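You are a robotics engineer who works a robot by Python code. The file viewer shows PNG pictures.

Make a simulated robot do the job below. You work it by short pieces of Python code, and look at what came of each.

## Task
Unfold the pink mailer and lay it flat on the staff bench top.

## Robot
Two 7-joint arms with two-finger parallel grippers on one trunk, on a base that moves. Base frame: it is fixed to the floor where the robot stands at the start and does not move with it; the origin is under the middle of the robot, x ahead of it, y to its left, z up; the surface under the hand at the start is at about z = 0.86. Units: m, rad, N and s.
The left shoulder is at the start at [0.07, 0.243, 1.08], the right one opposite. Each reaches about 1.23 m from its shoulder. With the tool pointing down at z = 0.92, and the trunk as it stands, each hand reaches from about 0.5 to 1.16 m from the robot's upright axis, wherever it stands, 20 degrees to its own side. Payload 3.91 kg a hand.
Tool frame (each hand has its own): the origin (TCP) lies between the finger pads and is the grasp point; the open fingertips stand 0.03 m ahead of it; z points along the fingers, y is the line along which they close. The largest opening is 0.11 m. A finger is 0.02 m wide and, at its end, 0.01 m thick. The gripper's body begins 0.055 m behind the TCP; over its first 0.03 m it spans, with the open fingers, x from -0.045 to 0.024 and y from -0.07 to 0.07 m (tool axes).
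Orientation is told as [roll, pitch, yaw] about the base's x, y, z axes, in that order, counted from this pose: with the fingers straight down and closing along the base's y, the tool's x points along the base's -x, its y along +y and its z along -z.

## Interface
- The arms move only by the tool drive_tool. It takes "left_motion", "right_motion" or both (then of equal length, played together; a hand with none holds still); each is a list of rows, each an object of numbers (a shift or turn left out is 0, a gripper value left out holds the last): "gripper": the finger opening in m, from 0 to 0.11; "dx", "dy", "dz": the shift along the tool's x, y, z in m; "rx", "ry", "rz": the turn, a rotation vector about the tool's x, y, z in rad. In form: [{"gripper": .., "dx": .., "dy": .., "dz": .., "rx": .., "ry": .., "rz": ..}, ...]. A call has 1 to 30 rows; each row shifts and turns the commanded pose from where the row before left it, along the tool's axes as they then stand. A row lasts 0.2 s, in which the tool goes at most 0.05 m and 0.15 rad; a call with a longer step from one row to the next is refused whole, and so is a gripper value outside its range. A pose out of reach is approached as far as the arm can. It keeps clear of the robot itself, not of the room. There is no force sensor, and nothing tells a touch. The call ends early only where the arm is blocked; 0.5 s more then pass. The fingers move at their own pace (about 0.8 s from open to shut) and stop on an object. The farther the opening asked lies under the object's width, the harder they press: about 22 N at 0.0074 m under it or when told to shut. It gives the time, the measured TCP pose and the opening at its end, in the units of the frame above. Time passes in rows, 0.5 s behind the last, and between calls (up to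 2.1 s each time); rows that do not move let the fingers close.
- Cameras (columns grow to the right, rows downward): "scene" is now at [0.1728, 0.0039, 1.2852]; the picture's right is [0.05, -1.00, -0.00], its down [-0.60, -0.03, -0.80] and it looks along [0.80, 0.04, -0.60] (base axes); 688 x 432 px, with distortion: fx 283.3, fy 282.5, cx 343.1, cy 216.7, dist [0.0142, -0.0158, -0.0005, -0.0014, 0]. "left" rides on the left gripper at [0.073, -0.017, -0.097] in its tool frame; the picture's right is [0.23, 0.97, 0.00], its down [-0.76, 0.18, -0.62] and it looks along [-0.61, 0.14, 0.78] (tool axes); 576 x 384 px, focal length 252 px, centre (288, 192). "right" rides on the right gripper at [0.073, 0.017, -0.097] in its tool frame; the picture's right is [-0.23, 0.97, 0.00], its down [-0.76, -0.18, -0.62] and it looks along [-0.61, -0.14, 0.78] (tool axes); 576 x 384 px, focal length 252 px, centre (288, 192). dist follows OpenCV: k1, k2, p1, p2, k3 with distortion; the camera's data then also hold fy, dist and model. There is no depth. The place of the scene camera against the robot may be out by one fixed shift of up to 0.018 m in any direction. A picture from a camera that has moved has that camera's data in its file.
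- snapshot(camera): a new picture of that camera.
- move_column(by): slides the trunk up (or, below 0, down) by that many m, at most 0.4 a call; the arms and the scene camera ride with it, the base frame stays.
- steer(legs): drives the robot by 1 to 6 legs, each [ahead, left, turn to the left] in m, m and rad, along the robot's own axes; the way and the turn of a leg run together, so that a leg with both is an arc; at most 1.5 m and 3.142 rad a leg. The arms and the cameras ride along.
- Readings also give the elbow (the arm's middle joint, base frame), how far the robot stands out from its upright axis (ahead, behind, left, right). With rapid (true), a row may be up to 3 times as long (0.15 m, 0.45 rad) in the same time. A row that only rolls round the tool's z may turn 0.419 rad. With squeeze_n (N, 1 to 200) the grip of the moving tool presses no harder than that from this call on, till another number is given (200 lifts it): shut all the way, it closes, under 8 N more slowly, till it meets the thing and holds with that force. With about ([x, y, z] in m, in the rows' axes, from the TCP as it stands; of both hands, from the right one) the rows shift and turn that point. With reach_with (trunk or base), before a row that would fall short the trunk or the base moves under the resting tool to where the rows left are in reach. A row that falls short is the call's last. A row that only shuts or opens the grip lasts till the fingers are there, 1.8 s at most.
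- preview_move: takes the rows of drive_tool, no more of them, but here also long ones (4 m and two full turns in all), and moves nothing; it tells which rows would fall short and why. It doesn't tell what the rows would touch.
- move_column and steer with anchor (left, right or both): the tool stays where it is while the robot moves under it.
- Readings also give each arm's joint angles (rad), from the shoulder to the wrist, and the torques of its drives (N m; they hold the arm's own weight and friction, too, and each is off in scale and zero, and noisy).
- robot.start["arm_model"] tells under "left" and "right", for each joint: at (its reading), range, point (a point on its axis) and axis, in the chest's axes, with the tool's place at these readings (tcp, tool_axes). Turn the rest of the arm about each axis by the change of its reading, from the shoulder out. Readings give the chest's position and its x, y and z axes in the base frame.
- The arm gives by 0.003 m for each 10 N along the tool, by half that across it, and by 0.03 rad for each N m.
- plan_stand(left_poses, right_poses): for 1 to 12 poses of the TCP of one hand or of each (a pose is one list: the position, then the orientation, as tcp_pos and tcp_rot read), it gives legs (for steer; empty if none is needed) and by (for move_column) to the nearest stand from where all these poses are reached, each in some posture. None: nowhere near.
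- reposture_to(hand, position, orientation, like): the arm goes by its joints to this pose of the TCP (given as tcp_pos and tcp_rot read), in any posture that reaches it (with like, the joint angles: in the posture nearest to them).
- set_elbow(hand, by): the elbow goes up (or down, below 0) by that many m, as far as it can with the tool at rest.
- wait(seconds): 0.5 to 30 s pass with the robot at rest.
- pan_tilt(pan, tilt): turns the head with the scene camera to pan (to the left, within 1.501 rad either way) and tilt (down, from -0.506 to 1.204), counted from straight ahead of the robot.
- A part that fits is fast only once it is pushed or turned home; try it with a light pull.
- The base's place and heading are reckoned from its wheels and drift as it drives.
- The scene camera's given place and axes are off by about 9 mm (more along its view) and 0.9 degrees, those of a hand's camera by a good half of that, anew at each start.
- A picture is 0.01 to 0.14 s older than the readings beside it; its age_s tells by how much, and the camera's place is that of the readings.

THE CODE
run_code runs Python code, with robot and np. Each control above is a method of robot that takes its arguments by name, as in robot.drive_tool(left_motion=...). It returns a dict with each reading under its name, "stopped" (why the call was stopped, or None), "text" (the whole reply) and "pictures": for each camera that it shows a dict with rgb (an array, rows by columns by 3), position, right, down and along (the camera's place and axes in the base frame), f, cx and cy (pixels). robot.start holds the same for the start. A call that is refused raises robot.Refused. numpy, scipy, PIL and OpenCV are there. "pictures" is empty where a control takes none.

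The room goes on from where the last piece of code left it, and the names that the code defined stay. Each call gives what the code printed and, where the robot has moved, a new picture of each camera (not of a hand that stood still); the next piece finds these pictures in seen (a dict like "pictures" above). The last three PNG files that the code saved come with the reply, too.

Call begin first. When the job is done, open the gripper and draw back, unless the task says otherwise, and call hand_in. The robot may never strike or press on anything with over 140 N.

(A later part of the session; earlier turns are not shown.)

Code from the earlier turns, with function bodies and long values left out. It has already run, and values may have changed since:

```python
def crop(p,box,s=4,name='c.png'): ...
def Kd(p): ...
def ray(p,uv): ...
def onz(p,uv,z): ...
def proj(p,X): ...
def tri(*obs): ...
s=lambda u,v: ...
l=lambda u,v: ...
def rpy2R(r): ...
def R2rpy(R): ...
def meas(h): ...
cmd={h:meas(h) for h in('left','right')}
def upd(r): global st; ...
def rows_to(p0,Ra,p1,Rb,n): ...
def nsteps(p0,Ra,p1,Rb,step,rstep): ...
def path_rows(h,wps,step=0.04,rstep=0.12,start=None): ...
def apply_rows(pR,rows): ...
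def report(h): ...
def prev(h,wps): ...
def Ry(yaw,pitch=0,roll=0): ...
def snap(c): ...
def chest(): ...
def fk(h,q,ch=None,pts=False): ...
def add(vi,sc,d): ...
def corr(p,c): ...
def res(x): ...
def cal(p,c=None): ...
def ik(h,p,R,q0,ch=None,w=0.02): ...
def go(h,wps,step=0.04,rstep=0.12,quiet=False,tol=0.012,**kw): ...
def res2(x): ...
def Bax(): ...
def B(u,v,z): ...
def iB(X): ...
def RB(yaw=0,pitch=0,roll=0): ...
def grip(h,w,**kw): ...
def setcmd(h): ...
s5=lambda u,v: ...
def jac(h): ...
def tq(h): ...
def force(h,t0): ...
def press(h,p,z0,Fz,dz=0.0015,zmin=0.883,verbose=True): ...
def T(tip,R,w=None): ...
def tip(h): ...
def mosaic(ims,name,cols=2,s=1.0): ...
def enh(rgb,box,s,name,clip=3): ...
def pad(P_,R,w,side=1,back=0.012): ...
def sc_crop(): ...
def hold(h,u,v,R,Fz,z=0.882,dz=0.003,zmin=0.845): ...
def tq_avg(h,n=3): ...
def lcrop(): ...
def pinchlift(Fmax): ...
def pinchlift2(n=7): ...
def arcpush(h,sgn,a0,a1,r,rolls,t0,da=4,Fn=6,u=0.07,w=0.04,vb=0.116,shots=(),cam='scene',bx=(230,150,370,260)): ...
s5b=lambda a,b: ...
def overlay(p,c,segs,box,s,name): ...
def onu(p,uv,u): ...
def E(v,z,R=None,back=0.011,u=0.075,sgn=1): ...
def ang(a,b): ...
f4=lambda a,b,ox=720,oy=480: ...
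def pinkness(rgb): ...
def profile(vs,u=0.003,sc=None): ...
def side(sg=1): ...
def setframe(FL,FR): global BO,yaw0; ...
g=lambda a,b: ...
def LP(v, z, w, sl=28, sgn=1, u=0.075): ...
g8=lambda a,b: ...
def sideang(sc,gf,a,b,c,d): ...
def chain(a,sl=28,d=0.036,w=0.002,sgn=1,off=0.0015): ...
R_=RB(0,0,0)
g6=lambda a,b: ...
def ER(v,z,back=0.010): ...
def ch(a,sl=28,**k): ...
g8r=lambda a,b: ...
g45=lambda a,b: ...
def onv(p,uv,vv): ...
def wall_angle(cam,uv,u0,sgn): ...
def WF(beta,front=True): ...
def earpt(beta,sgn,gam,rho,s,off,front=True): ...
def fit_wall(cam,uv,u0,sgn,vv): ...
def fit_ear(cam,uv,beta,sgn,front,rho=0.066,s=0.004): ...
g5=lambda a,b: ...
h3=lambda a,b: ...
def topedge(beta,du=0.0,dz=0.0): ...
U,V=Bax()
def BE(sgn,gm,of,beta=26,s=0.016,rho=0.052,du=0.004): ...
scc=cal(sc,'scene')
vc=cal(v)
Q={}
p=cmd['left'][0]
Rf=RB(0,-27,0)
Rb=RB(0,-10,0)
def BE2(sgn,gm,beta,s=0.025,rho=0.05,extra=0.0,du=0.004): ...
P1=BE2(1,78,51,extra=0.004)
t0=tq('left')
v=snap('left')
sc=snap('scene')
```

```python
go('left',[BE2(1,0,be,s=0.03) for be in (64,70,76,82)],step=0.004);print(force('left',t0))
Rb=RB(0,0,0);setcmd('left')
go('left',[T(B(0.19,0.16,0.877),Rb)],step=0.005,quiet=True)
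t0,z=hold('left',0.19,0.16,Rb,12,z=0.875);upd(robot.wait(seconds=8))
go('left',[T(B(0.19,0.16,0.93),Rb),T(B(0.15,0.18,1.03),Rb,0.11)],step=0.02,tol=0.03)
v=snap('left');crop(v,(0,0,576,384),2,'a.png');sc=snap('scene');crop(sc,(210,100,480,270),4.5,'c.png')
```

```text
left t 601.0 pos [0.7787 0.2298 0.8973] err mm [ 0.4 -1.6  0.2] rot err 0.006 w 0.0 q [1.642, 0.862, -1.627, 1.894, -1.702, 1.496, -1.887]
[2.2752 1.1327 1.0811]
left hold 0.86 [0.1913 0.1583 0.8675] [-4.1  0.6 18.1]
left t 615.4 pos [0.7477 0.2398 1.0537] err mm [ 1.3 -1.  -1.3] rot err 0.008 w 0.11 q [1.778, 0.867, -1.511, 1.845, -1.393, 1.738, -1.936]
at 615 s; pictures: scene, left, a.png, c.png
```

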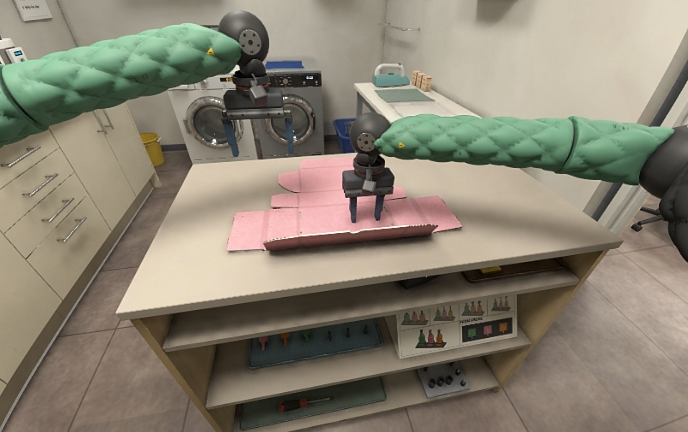

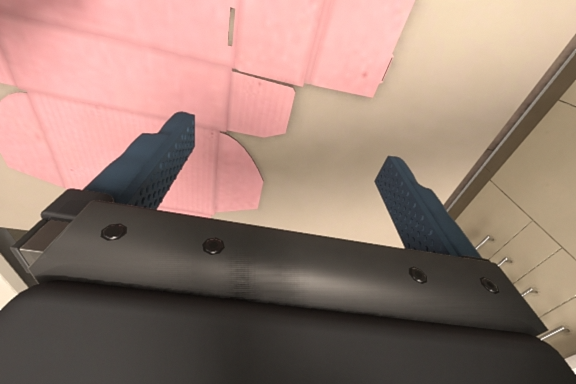

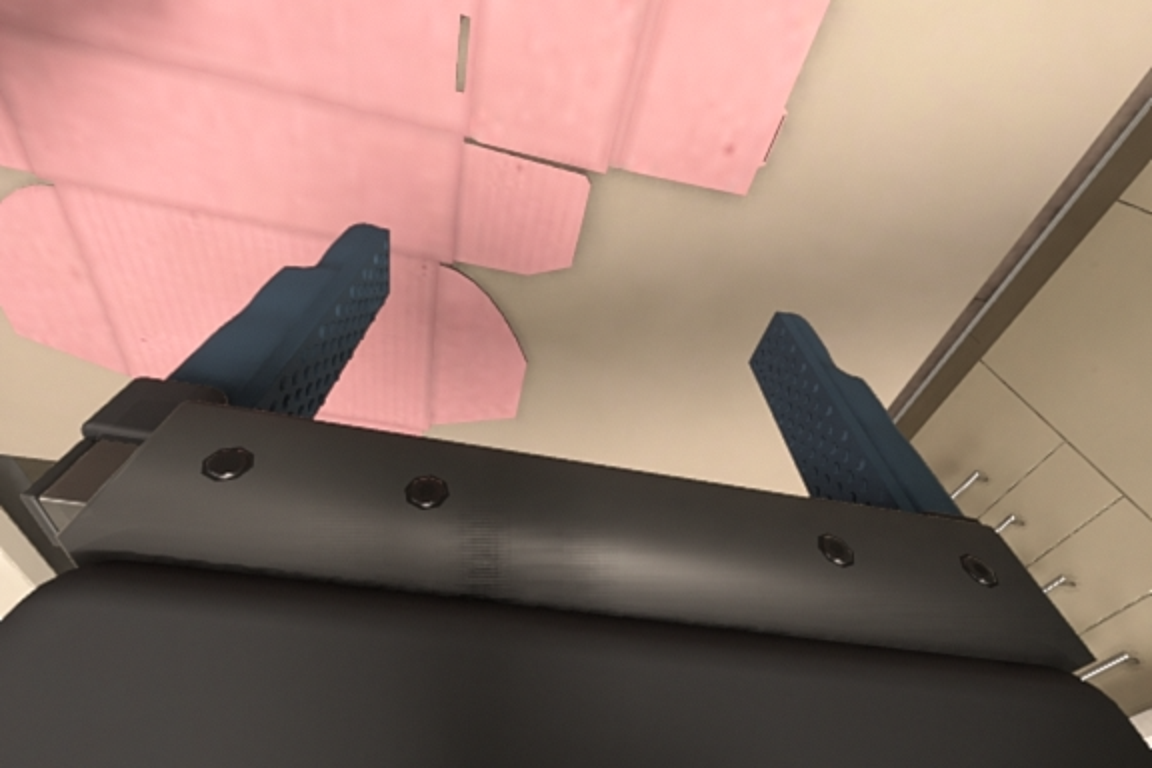

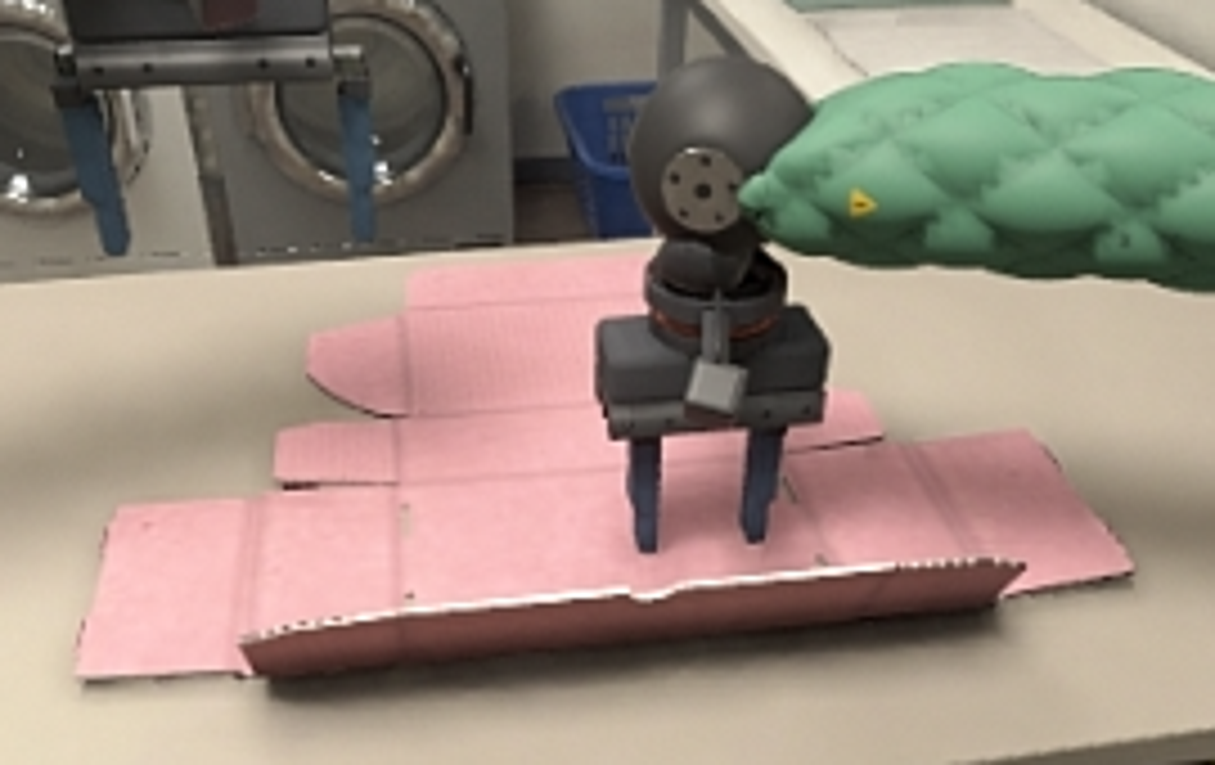

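```python
setcmd('left')
def FW(beta,s=0.05,extra=0.0,vv=0.09):
    b,d,n=WF(beta,True);of=abs(n[0])*0.008+0.0015+extra
    return T(B(*(b+s*d+n*of+np.array([0,vv,0]))),R_,0.0)
P1=FW(22,extra=0.004)
wp=[(P1[0]+[0,0,0.06],R_,0.0),P1];prev('left',wp+[FW(60),FW(88)])
go('left',wp[:1],step=0.03);grip('left',0.0);go('left',wp[1:],step=0.015);t0=tq('left')
go('left',[FW(b) for b in (30,38,46,54,62,70,77,82)],step=0.006);print(force('left',t0));setcmd('left')
t0,z=hold('left',-0.05,0.09,R_,12,z=0.875);upd(robot.wait(seconds=10))
go('left',[T(B(-0.05,0.09,0.93),R_),T(B(-0.01,0.17,1.03),R_,0.11)],step=0.02,tol=0.03)
v=snap('left');crop(v,(0,0,576,384),2,'a.png');sc=snap('scene');crop(sc,(210,120,480,290),4.5,'c.png')
```

```text
every row is in reach
left t 617.3 pos [0.6117 0.1208 1.0057] err mm [-0.6  1.1  3. ] rot err 0.006 w 0.0001 q [1.754, 0.791, -1.52, 2.152, -1.372, 1.644, -1.552]
left width 0.0001
left t 618.8 pos [0.6127 0.1199 0.9439] err mm [0.4 0.2 1.2] rot err 0.009 w 0.0001 q [1.674, 0.798, -1.557, 2.175, -1.468, 1.593, -1.545]
left t 622.2 pos [0.5702 0.1097 0.9033] err mm [-0.7 -1.   2.3] rot err 0.009 w 0.0001 q [1.616, 0.796, -1.588, 2.267, -1.545, 1.555, -1.454]
[-1.1963 -1.2545  5.5832]
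left hold 0.863 [-0.0491  0.0891  0.8678] [-0.1  2.5 12.6]
left t 637.5 pos [0.5931 0.1966 1.0558] err mm [ 0.9 -0.6  0.8] rot err 0.001 w 0.1099 q [1.777, 0.937, -1.447, 2.196, -1.307, 1.733, -1.639]
at 637 s; pictures: scene, left, a.png, c.png
```

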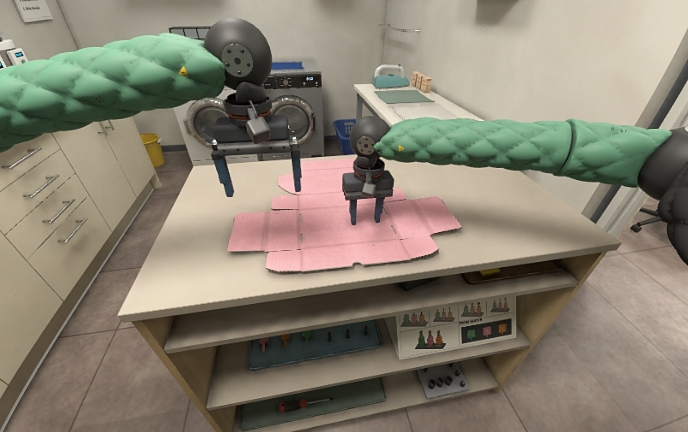

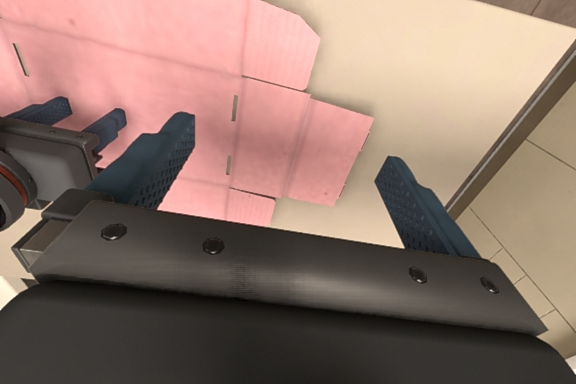

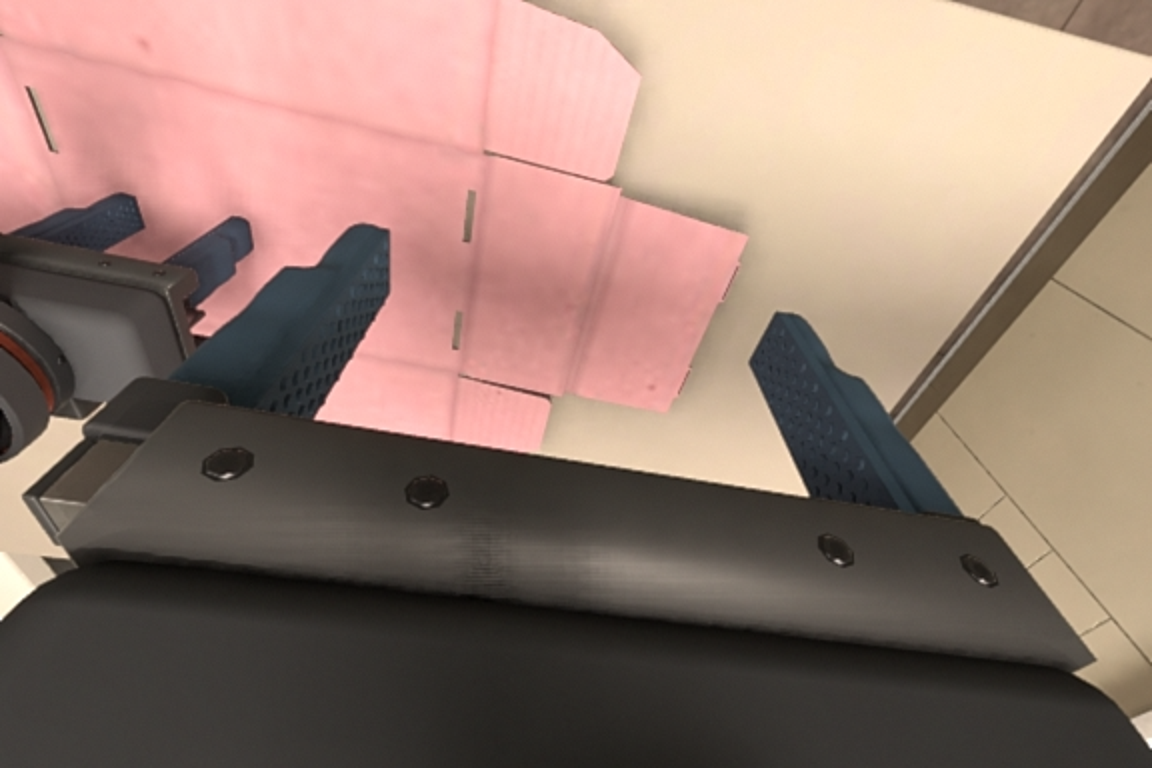

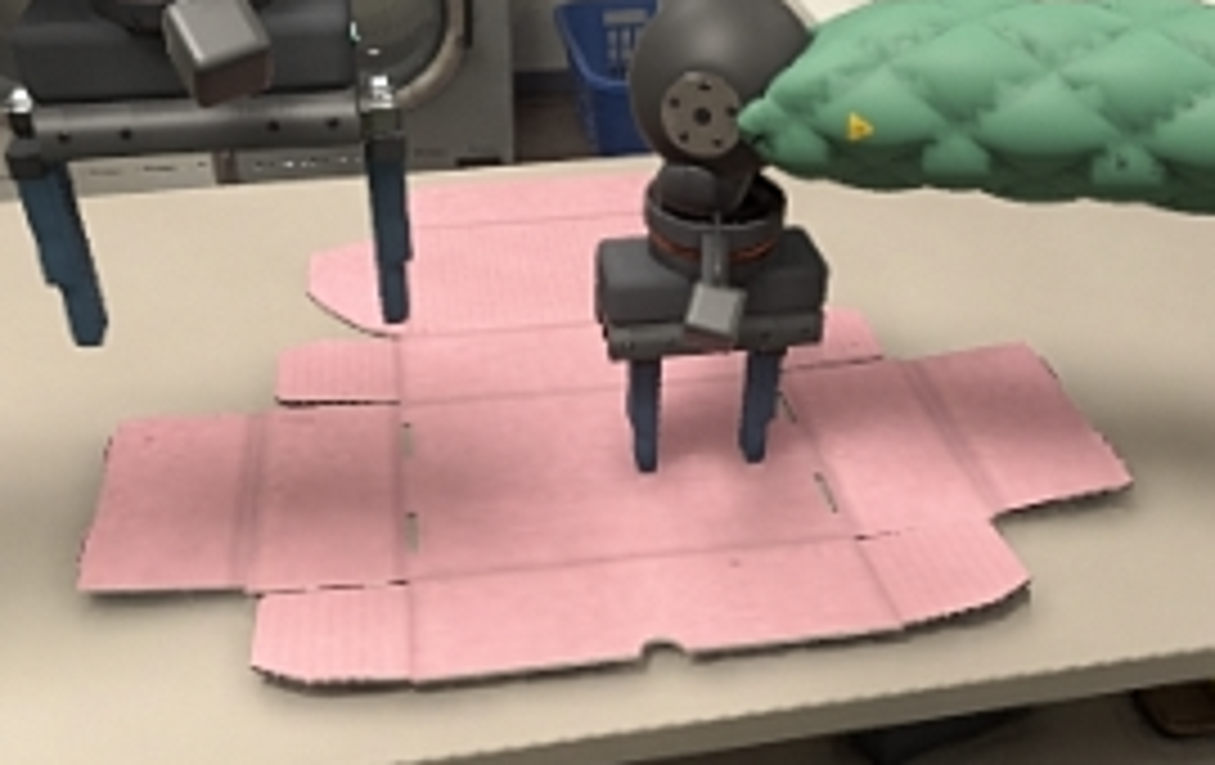

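```python
p=cmd['right'][0];go('right',[(p+[0,0,0.03],None)],step=0.012,tol=0.03);setcmd('right')
go('right',[T(B(0.06,-0.1,0.98),R_,0.11),T(B(-0.07,-0.25,0.98),RB(20,-35),0.11),T(B(-0.07,-0.24,0.93),RB(25,-45),0.11)],step=0.03)
setcmd('left')
go('left',[T(B(-0.07,0.25,0.98),RB(-20,-35),0.11),T(B(-0.07,0.24,0.93),RB(-25,-45),0.11)],step=0.03)
vr=snap('right');vl=snap('left');sc=snap('scene')
crop(vr,(0,0,576,260),2.6,'a.png');crop(vl,(0,0,576,260),2.6,'b.png');crop(sc,(210,130,480,290),5.5,'c.png')
```

```text
right t 638.5 pos [0.7227 0.0019 0.9139] err mm [-1.7 -0.9  1.9] rot err 0.002 w 0.05 q [1.665, 0.513, -1.637, 1.847, -1.503, 1.527, -2.028]
right t 642.3 pos [ 0.6071 -0.2263  0.9474] err mm [ 0.8  0.6 -0.3] rot err 0.004 w 0.1093 q [1.527, 1.281, -1.527, 2.445, -2.037, 0.915, -2.47]
STOPPED None t: 643.9
left_tcp_pos: [0.5323, 0.2441, 1.0177]
left_tcp_rot: [-0.021, -0.423, -0.028]
left_width: 0.1099
left_joint angles: [1.716, 1.176, -1.431, 2.519, -1.724, 1.555, -1.834]
left_joint torques: [21.91, -8.41, 8.22, -0.56, -0.57, -0.29, -0.15]
left_elbow: [0.3062, 0.7286, 1.1296]
left hand out of reach, approached as far as the arm can: row 5 (row 5: joint 4 at its end (1 is at the shoulder); short by 0.017 m and 0.087 rad)
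right_tcp_pos: [0.6073, -0.2258, 0.9473]
right_tcp_rot: [0.007, -0.785, 0.643]
right_width: 0.1093
right_joint angles: [1.527, 1.281, -1.527, 2.443, -2.035, 0.915, -2.47]
right_joint torques: [18.49, 1.08, 22.25, 1.43, -0.18, -0.6, 0.24]
right_elbow: [0.2579, -0.7489, 1.0818]
left joints allow a turn about the tool's z of: [1.047, -4.887]
trunk travel left (down, up): [-0.534, 0.406]
robot x, y, heading: [-0.0007, 0.0015, 0.001]
stands out: [0.668, 0.27, 0.805, 0.829]
chest position: [0.0068, -0.0005, 1.0889]
chest axes: [[1.0, 0.0002, -0.0068], [-0.0002, 1.0, 0.0004], [0.0068, -0.0004, 1.0]]
head pan, tilt: [0.044, 0.634]
left t 643.9 pos [0.5323 0.2441 1.0177] err mm [ 30.8 -12.7  70. ] rot err 0.406 w 0.1099 q [1.716, 1.176, -1.431, 2.519, -1.724, 1.555, -1.834]
Traceback (most recent call last):
  File "code87", line 5, in <module>
    go('left',[T(B(-0.07,0.25,0.98),RB(-20,-35),0.11),T(B(-0.07,0.24,0.93),RB(-25,-45),0.11)],step=0.03)
    ~~^^^^^^^^^^^^^^^^^^^^^^^^^^^^^^^^^^^^^^^^^^^^^^^^^^^^^^^^^^^^^^^^^^^^^^^^^^^^^^^^^^^^^^^^^^^^^^^^^^
  File "code10", line 9, in go
    print('STOPPED',r['stopped'],r['text']);report(h);cmd[h]=meas(h);raise RuntimeError('short')
                                                                     ^^^^^^^^^^^^^^^^^^^^^^^^^^^
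RuntimeError: short
at 644 s; pictures: scene, right, left
```

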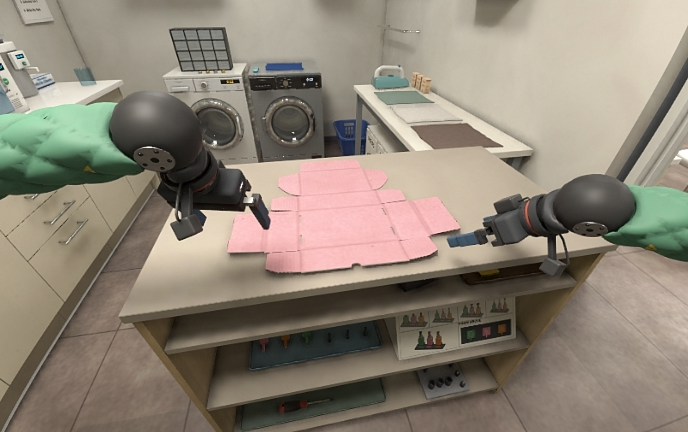

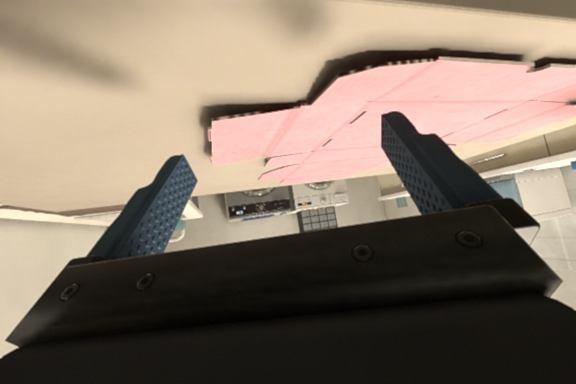

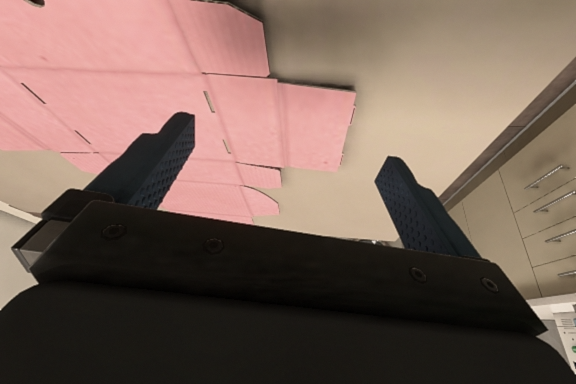

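```python
vr=snap('right');vl=snap('left');sc=snap('scene')
crop(vr,(190,30,576,210),3.8,'a.png');crop(vl,(0,0,400,240),3.5,'b.png');crop(sc,(210,130,480,290),5.5,'c.png')
```

```text
at 644 s; pictures: a.png, b.png, c.png
```

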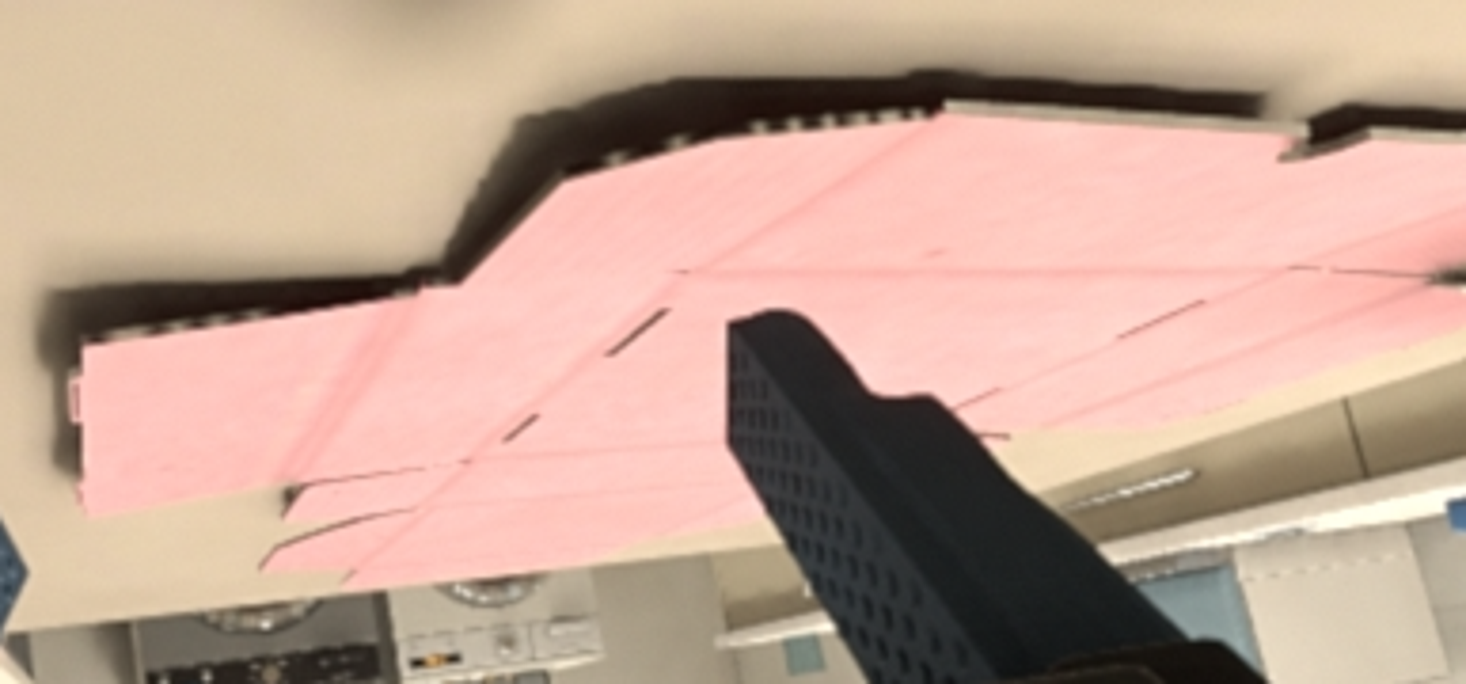

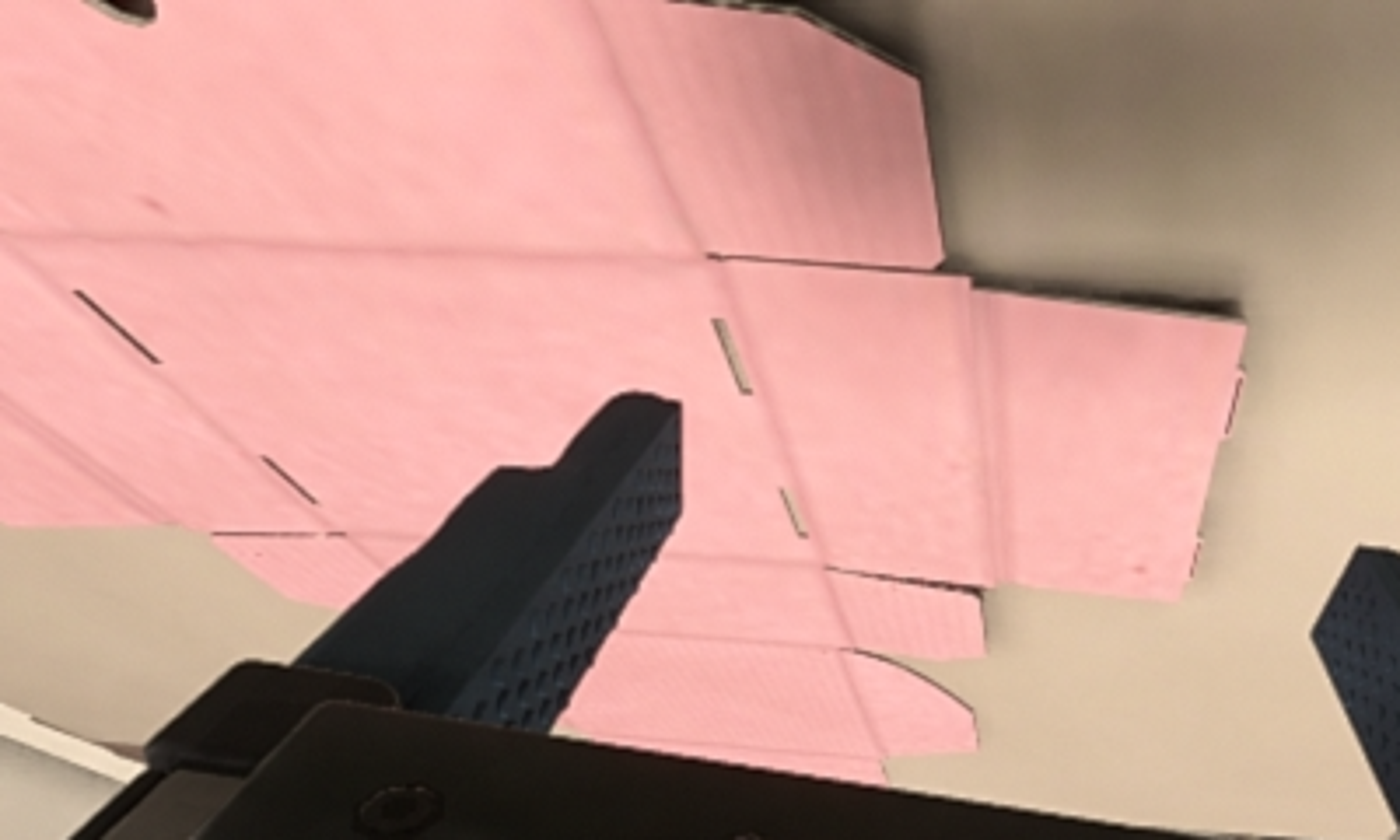

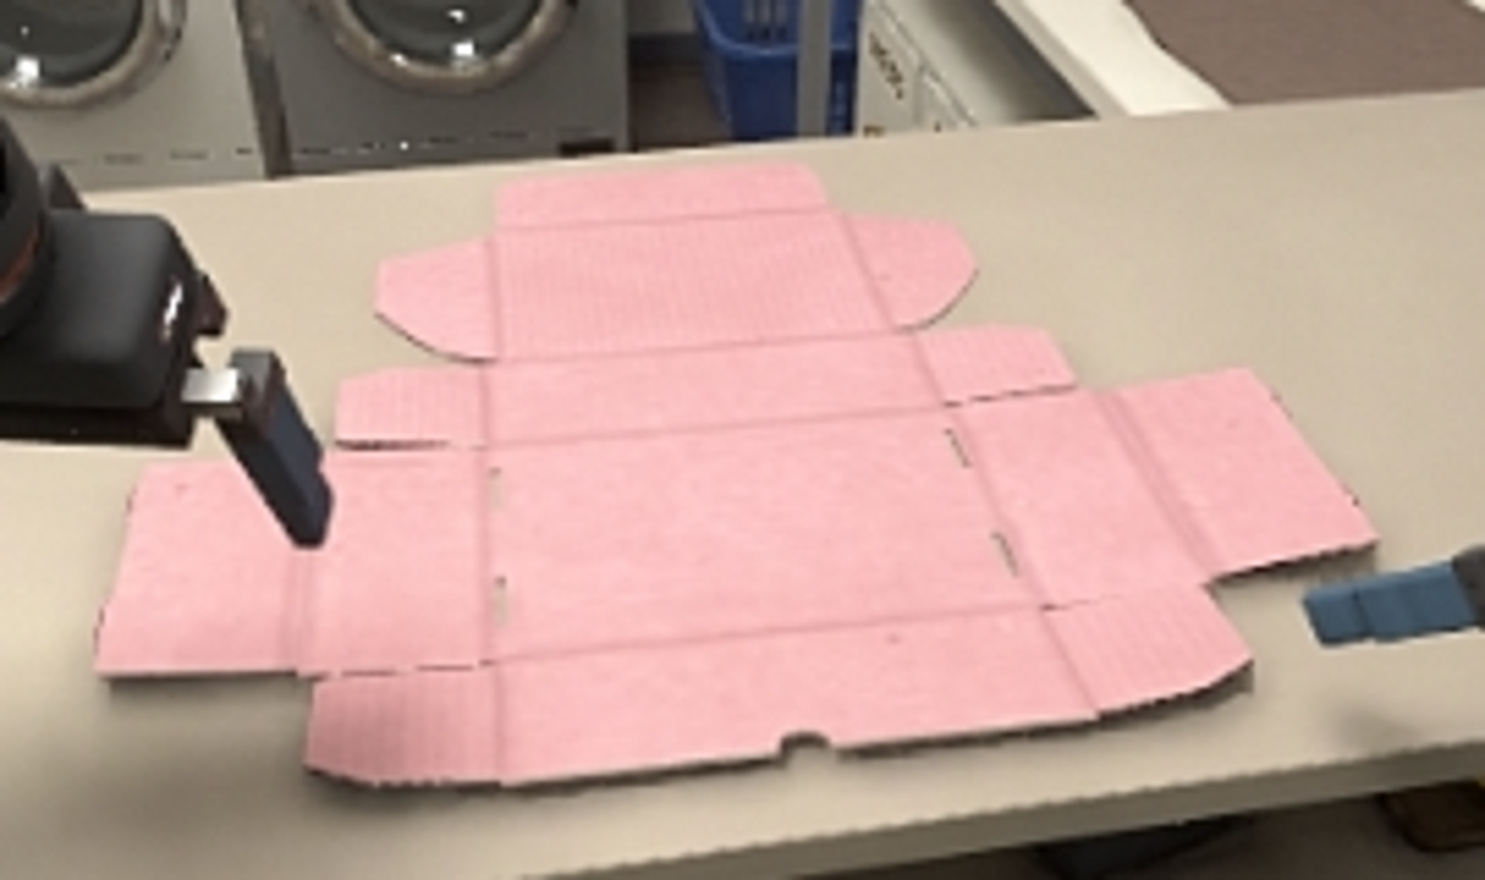

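```python
scc=cal(sc,'scene');cr=cal(vr);cl=cal(vl)
gs=lambda a,b:(210+a/5.5,130+b/5.5);gr=lambda a,b:(190+a/3.8,30+b/3.8);gl=lambda a,b:(a/3.5,b/3.5)
for n,a,b in [('floor FR',(1042,608),(690,272)),('floor BR',(945,406),(468,462)),('front wall R',(1096,716),(945,113)),('FR ear far front',(1251,661),(565,183)),('FR ear far back',(1210,587),(460,287)),('R flap front',(1377,540),(83,347)),('R flap back',(1246,367),(88,517)),('BR ear',(1047,330),(286,521)),('R wing',(960,224),(262,571))]:
    X,e=tri((scc,gs(*a)),(cr,gr(*b)));print(n,iB(X),e)
for n,a,b in [('floor FL',(493,663),(707,256)),('floor BL',(487,447),(827,569)),('FL ear far front',(306,765),(920,80)),('FL ear far back',(317,681),(944,262)),('L flap front',(96,669),(1246,324)),('L flap back',(145,464),(1183,600)),('BL ear',(340,381),(985,656)),('L wing',(378,265),(977,749))]:
    X,e=tri((scc,gs(*a)),(cl,gl(*b)));print(n,iB(X),e)
for n,a in [('tuck L',(520,179)),('tuck R',(790,163)),('bench back',(520,161)),('bench back',(790,141)),('bench front',(700,852)),('bench front',(1200,780))]: print(n,iB(onz(scc,gs(*a),0.866)))
```

```text
floor FR [ 0.0005 -0.1157  0.8654] [0.0001, 0.0001]
floor BR [ 0.1586 -0.1161  0.865 ] [0.0005, 0.0005]
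front wall R [-0.0736 -0.1122  0.8739] [0.0008, 0.0008]
FR ear far front [-0.0546 -0.1837  0.8763] [0.0001, 0.0001]
FR ear far back [-0.0074 -0.1865  0.8735] [0.0013, 0.0013]
R flap front [ 0.0106 -0.2716  0.8758] [0.0005, 0.0005]
R flap back [ 0.1519 -0.2722  0.877 ] [0.0005, 0.0005]
BR ear [ 0.211  -0.1861  0.8712] [0.0006, 0.0006]
R wing [ 0.343  -0.1749  0.8675] [0.0009, 0.0009]
floor FL [-0.0036  0.1182  0.8689] [0.001, 0.001]
floor BL [0.1554 0.1156 0.8648] [0.0003, 0.0003]
FL ear far front [-0.0548  0.1886  0.8752] [0.001, 0.001]
FL ear far back [-0.005   0.1878  0.8704] [0.001, 0.001]
L flap front [0.0027 0.2711 0.8818] [0.0011, 0.0011]
L flap back [0.1488 0.2728 0.8748] [0.0014, 0.0014]
BL ear [0.2031 0.1855 0.8778] [0.0014, 0.0014]
L wing [0.3346 0.1702 0.8701] [0.0019, 0.0019]
tuck L [0.447  0.0852 0.866 ]
tuck R [ 0.446  -0.0899  0.866 ]
bench back [0.4735 0.0839 0.866 ]
bench back [ 0.4792 -0.0962  0.866 ]
bench front [-0.109  0.048  0.866]
bench front [-0.1033 -0.1438  0.866 ]
at 644 s; pictures: none, as the robot has not moved
```

```python
setcmd('left');setcmd('right')
go('right',[T(B(-0.05,-0.26,1.02),RB(10,-25),0.11),T(B(0.0,-0.36,1.10),RB(0),0.11)])
go('left',[T(B(0.0,0.34,1.10),RB(0),0.11)])
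```

```text
right t 646.7 pos [ 0.7129 -0.3176  1.1237] err mm [-1.3  1.1 -1.3] rot err 0.006 w 0.1093 q [1.866, 0.991, -1.482, 1.864, -1.323, 1.834, -2.445]
left t 648.2 pos [0.5639 0.3684 1.1233] err mm [-2.1  3.  -1.7] rot err 0.008 w 0.1099 q [1.801, 1.243, -1.323, 2.176, -1.239, 1.894, -1.932]
at 648 s; pictures: scene, right, left
```

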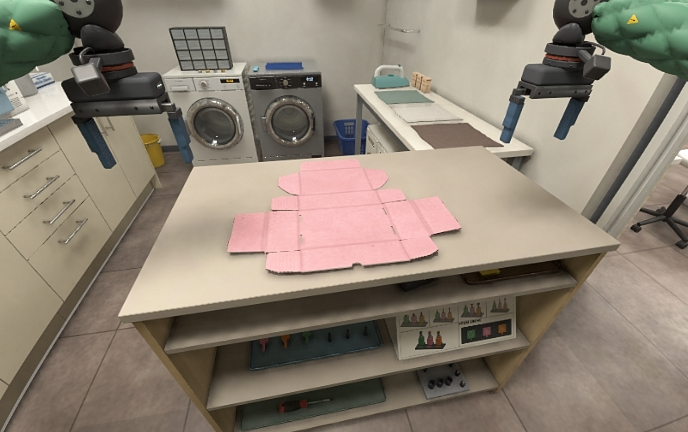

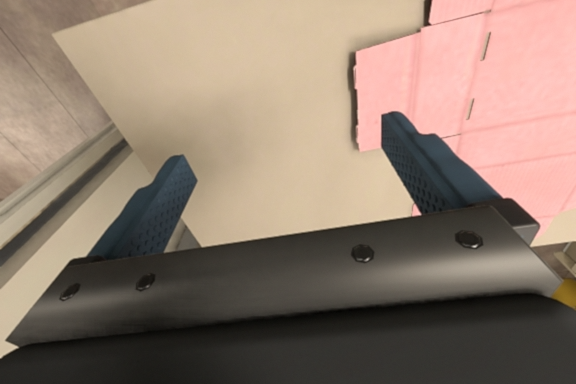

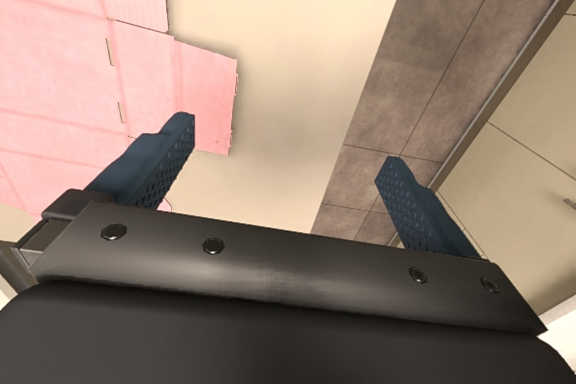

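```python
from PIL import Image
a=robot.snapshot(camera='scene')['pictures']['scene']['rgb']
r=robot.wait(seconds=25)
b=robot.snapshot(camera='scene')['pictures']['scene']['rgb']
box=(210,140,480,300)
A=Image.fromarray(np.asarray(a).astype('uint8')).crop(box).resize((1080,640),Image.LANCZOS)
Bm=Image.fromarray(np.asarray(b).astype('uint8')).crop(box).resize((1080,640),Image.LANCZOS)
im=Image.new('RGB',(1080,1280)); im.paste(A,(0,0)); im.paste(Bm,(0,640)); im.save('final_cmp.png')
print(r['text'][:600])
```

```text
t: 673.2
left_tcp_pos: [0.5647, 0.3681, 1.1232]
left_tcp_rot: [-0.003, -0.007, 0.212]
left_width: 0.1099
left_joint angles: [1.801, 1.243, -1.323, 2.178, -1.243, 1.894, -1.93]
left_joint torques: [22.01, -11.89, 10.75, -1.97, -0.41, -0.33, 0.0]
left_elbow: [0.272, 0.7435, 1.1429]
right_tcp_pos: [0.7133, -0.3163, 1.1237]
right_tcp_rot: [-0.004, -0.003, 0.217]
right_width: 0.1093
right_joint angles: [1.857, 0.995, -1.485, 1.873, -1.33, 1.824, -2.443]
right_joint torques: [28.67, -6.45, 24.0, -2.6, 0.31, -0.11, 0.13]
right_elbow: [0.3819, -0.6748, 1.1816]
trunk travel left (down, up): [-0.532, 0.
at 673 s; pictures: scene, final_cmp.png
```

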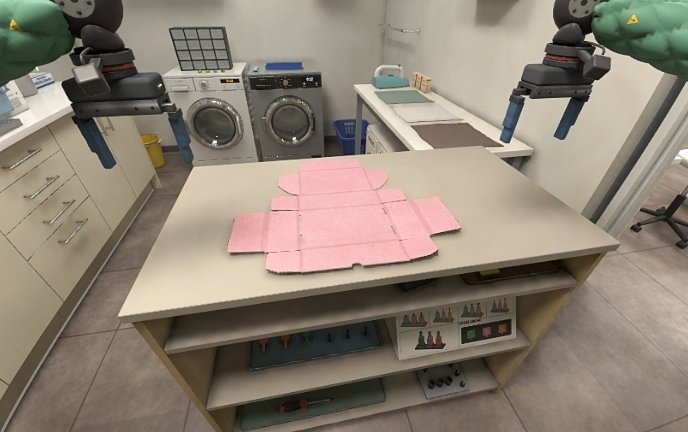

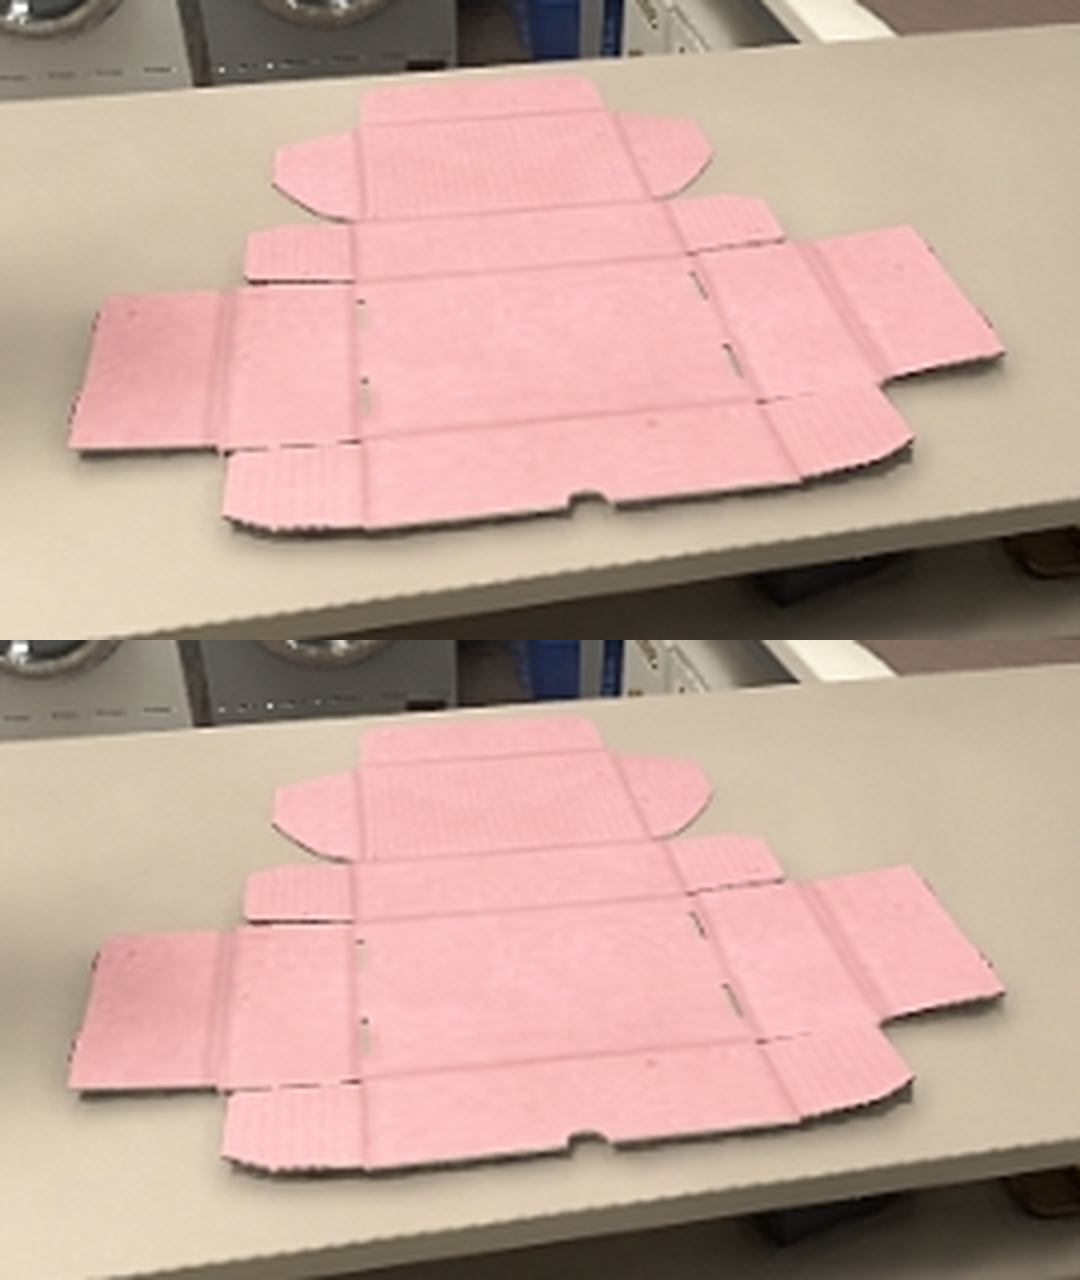

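Request:
hand_in()

```text
Handed in.
```

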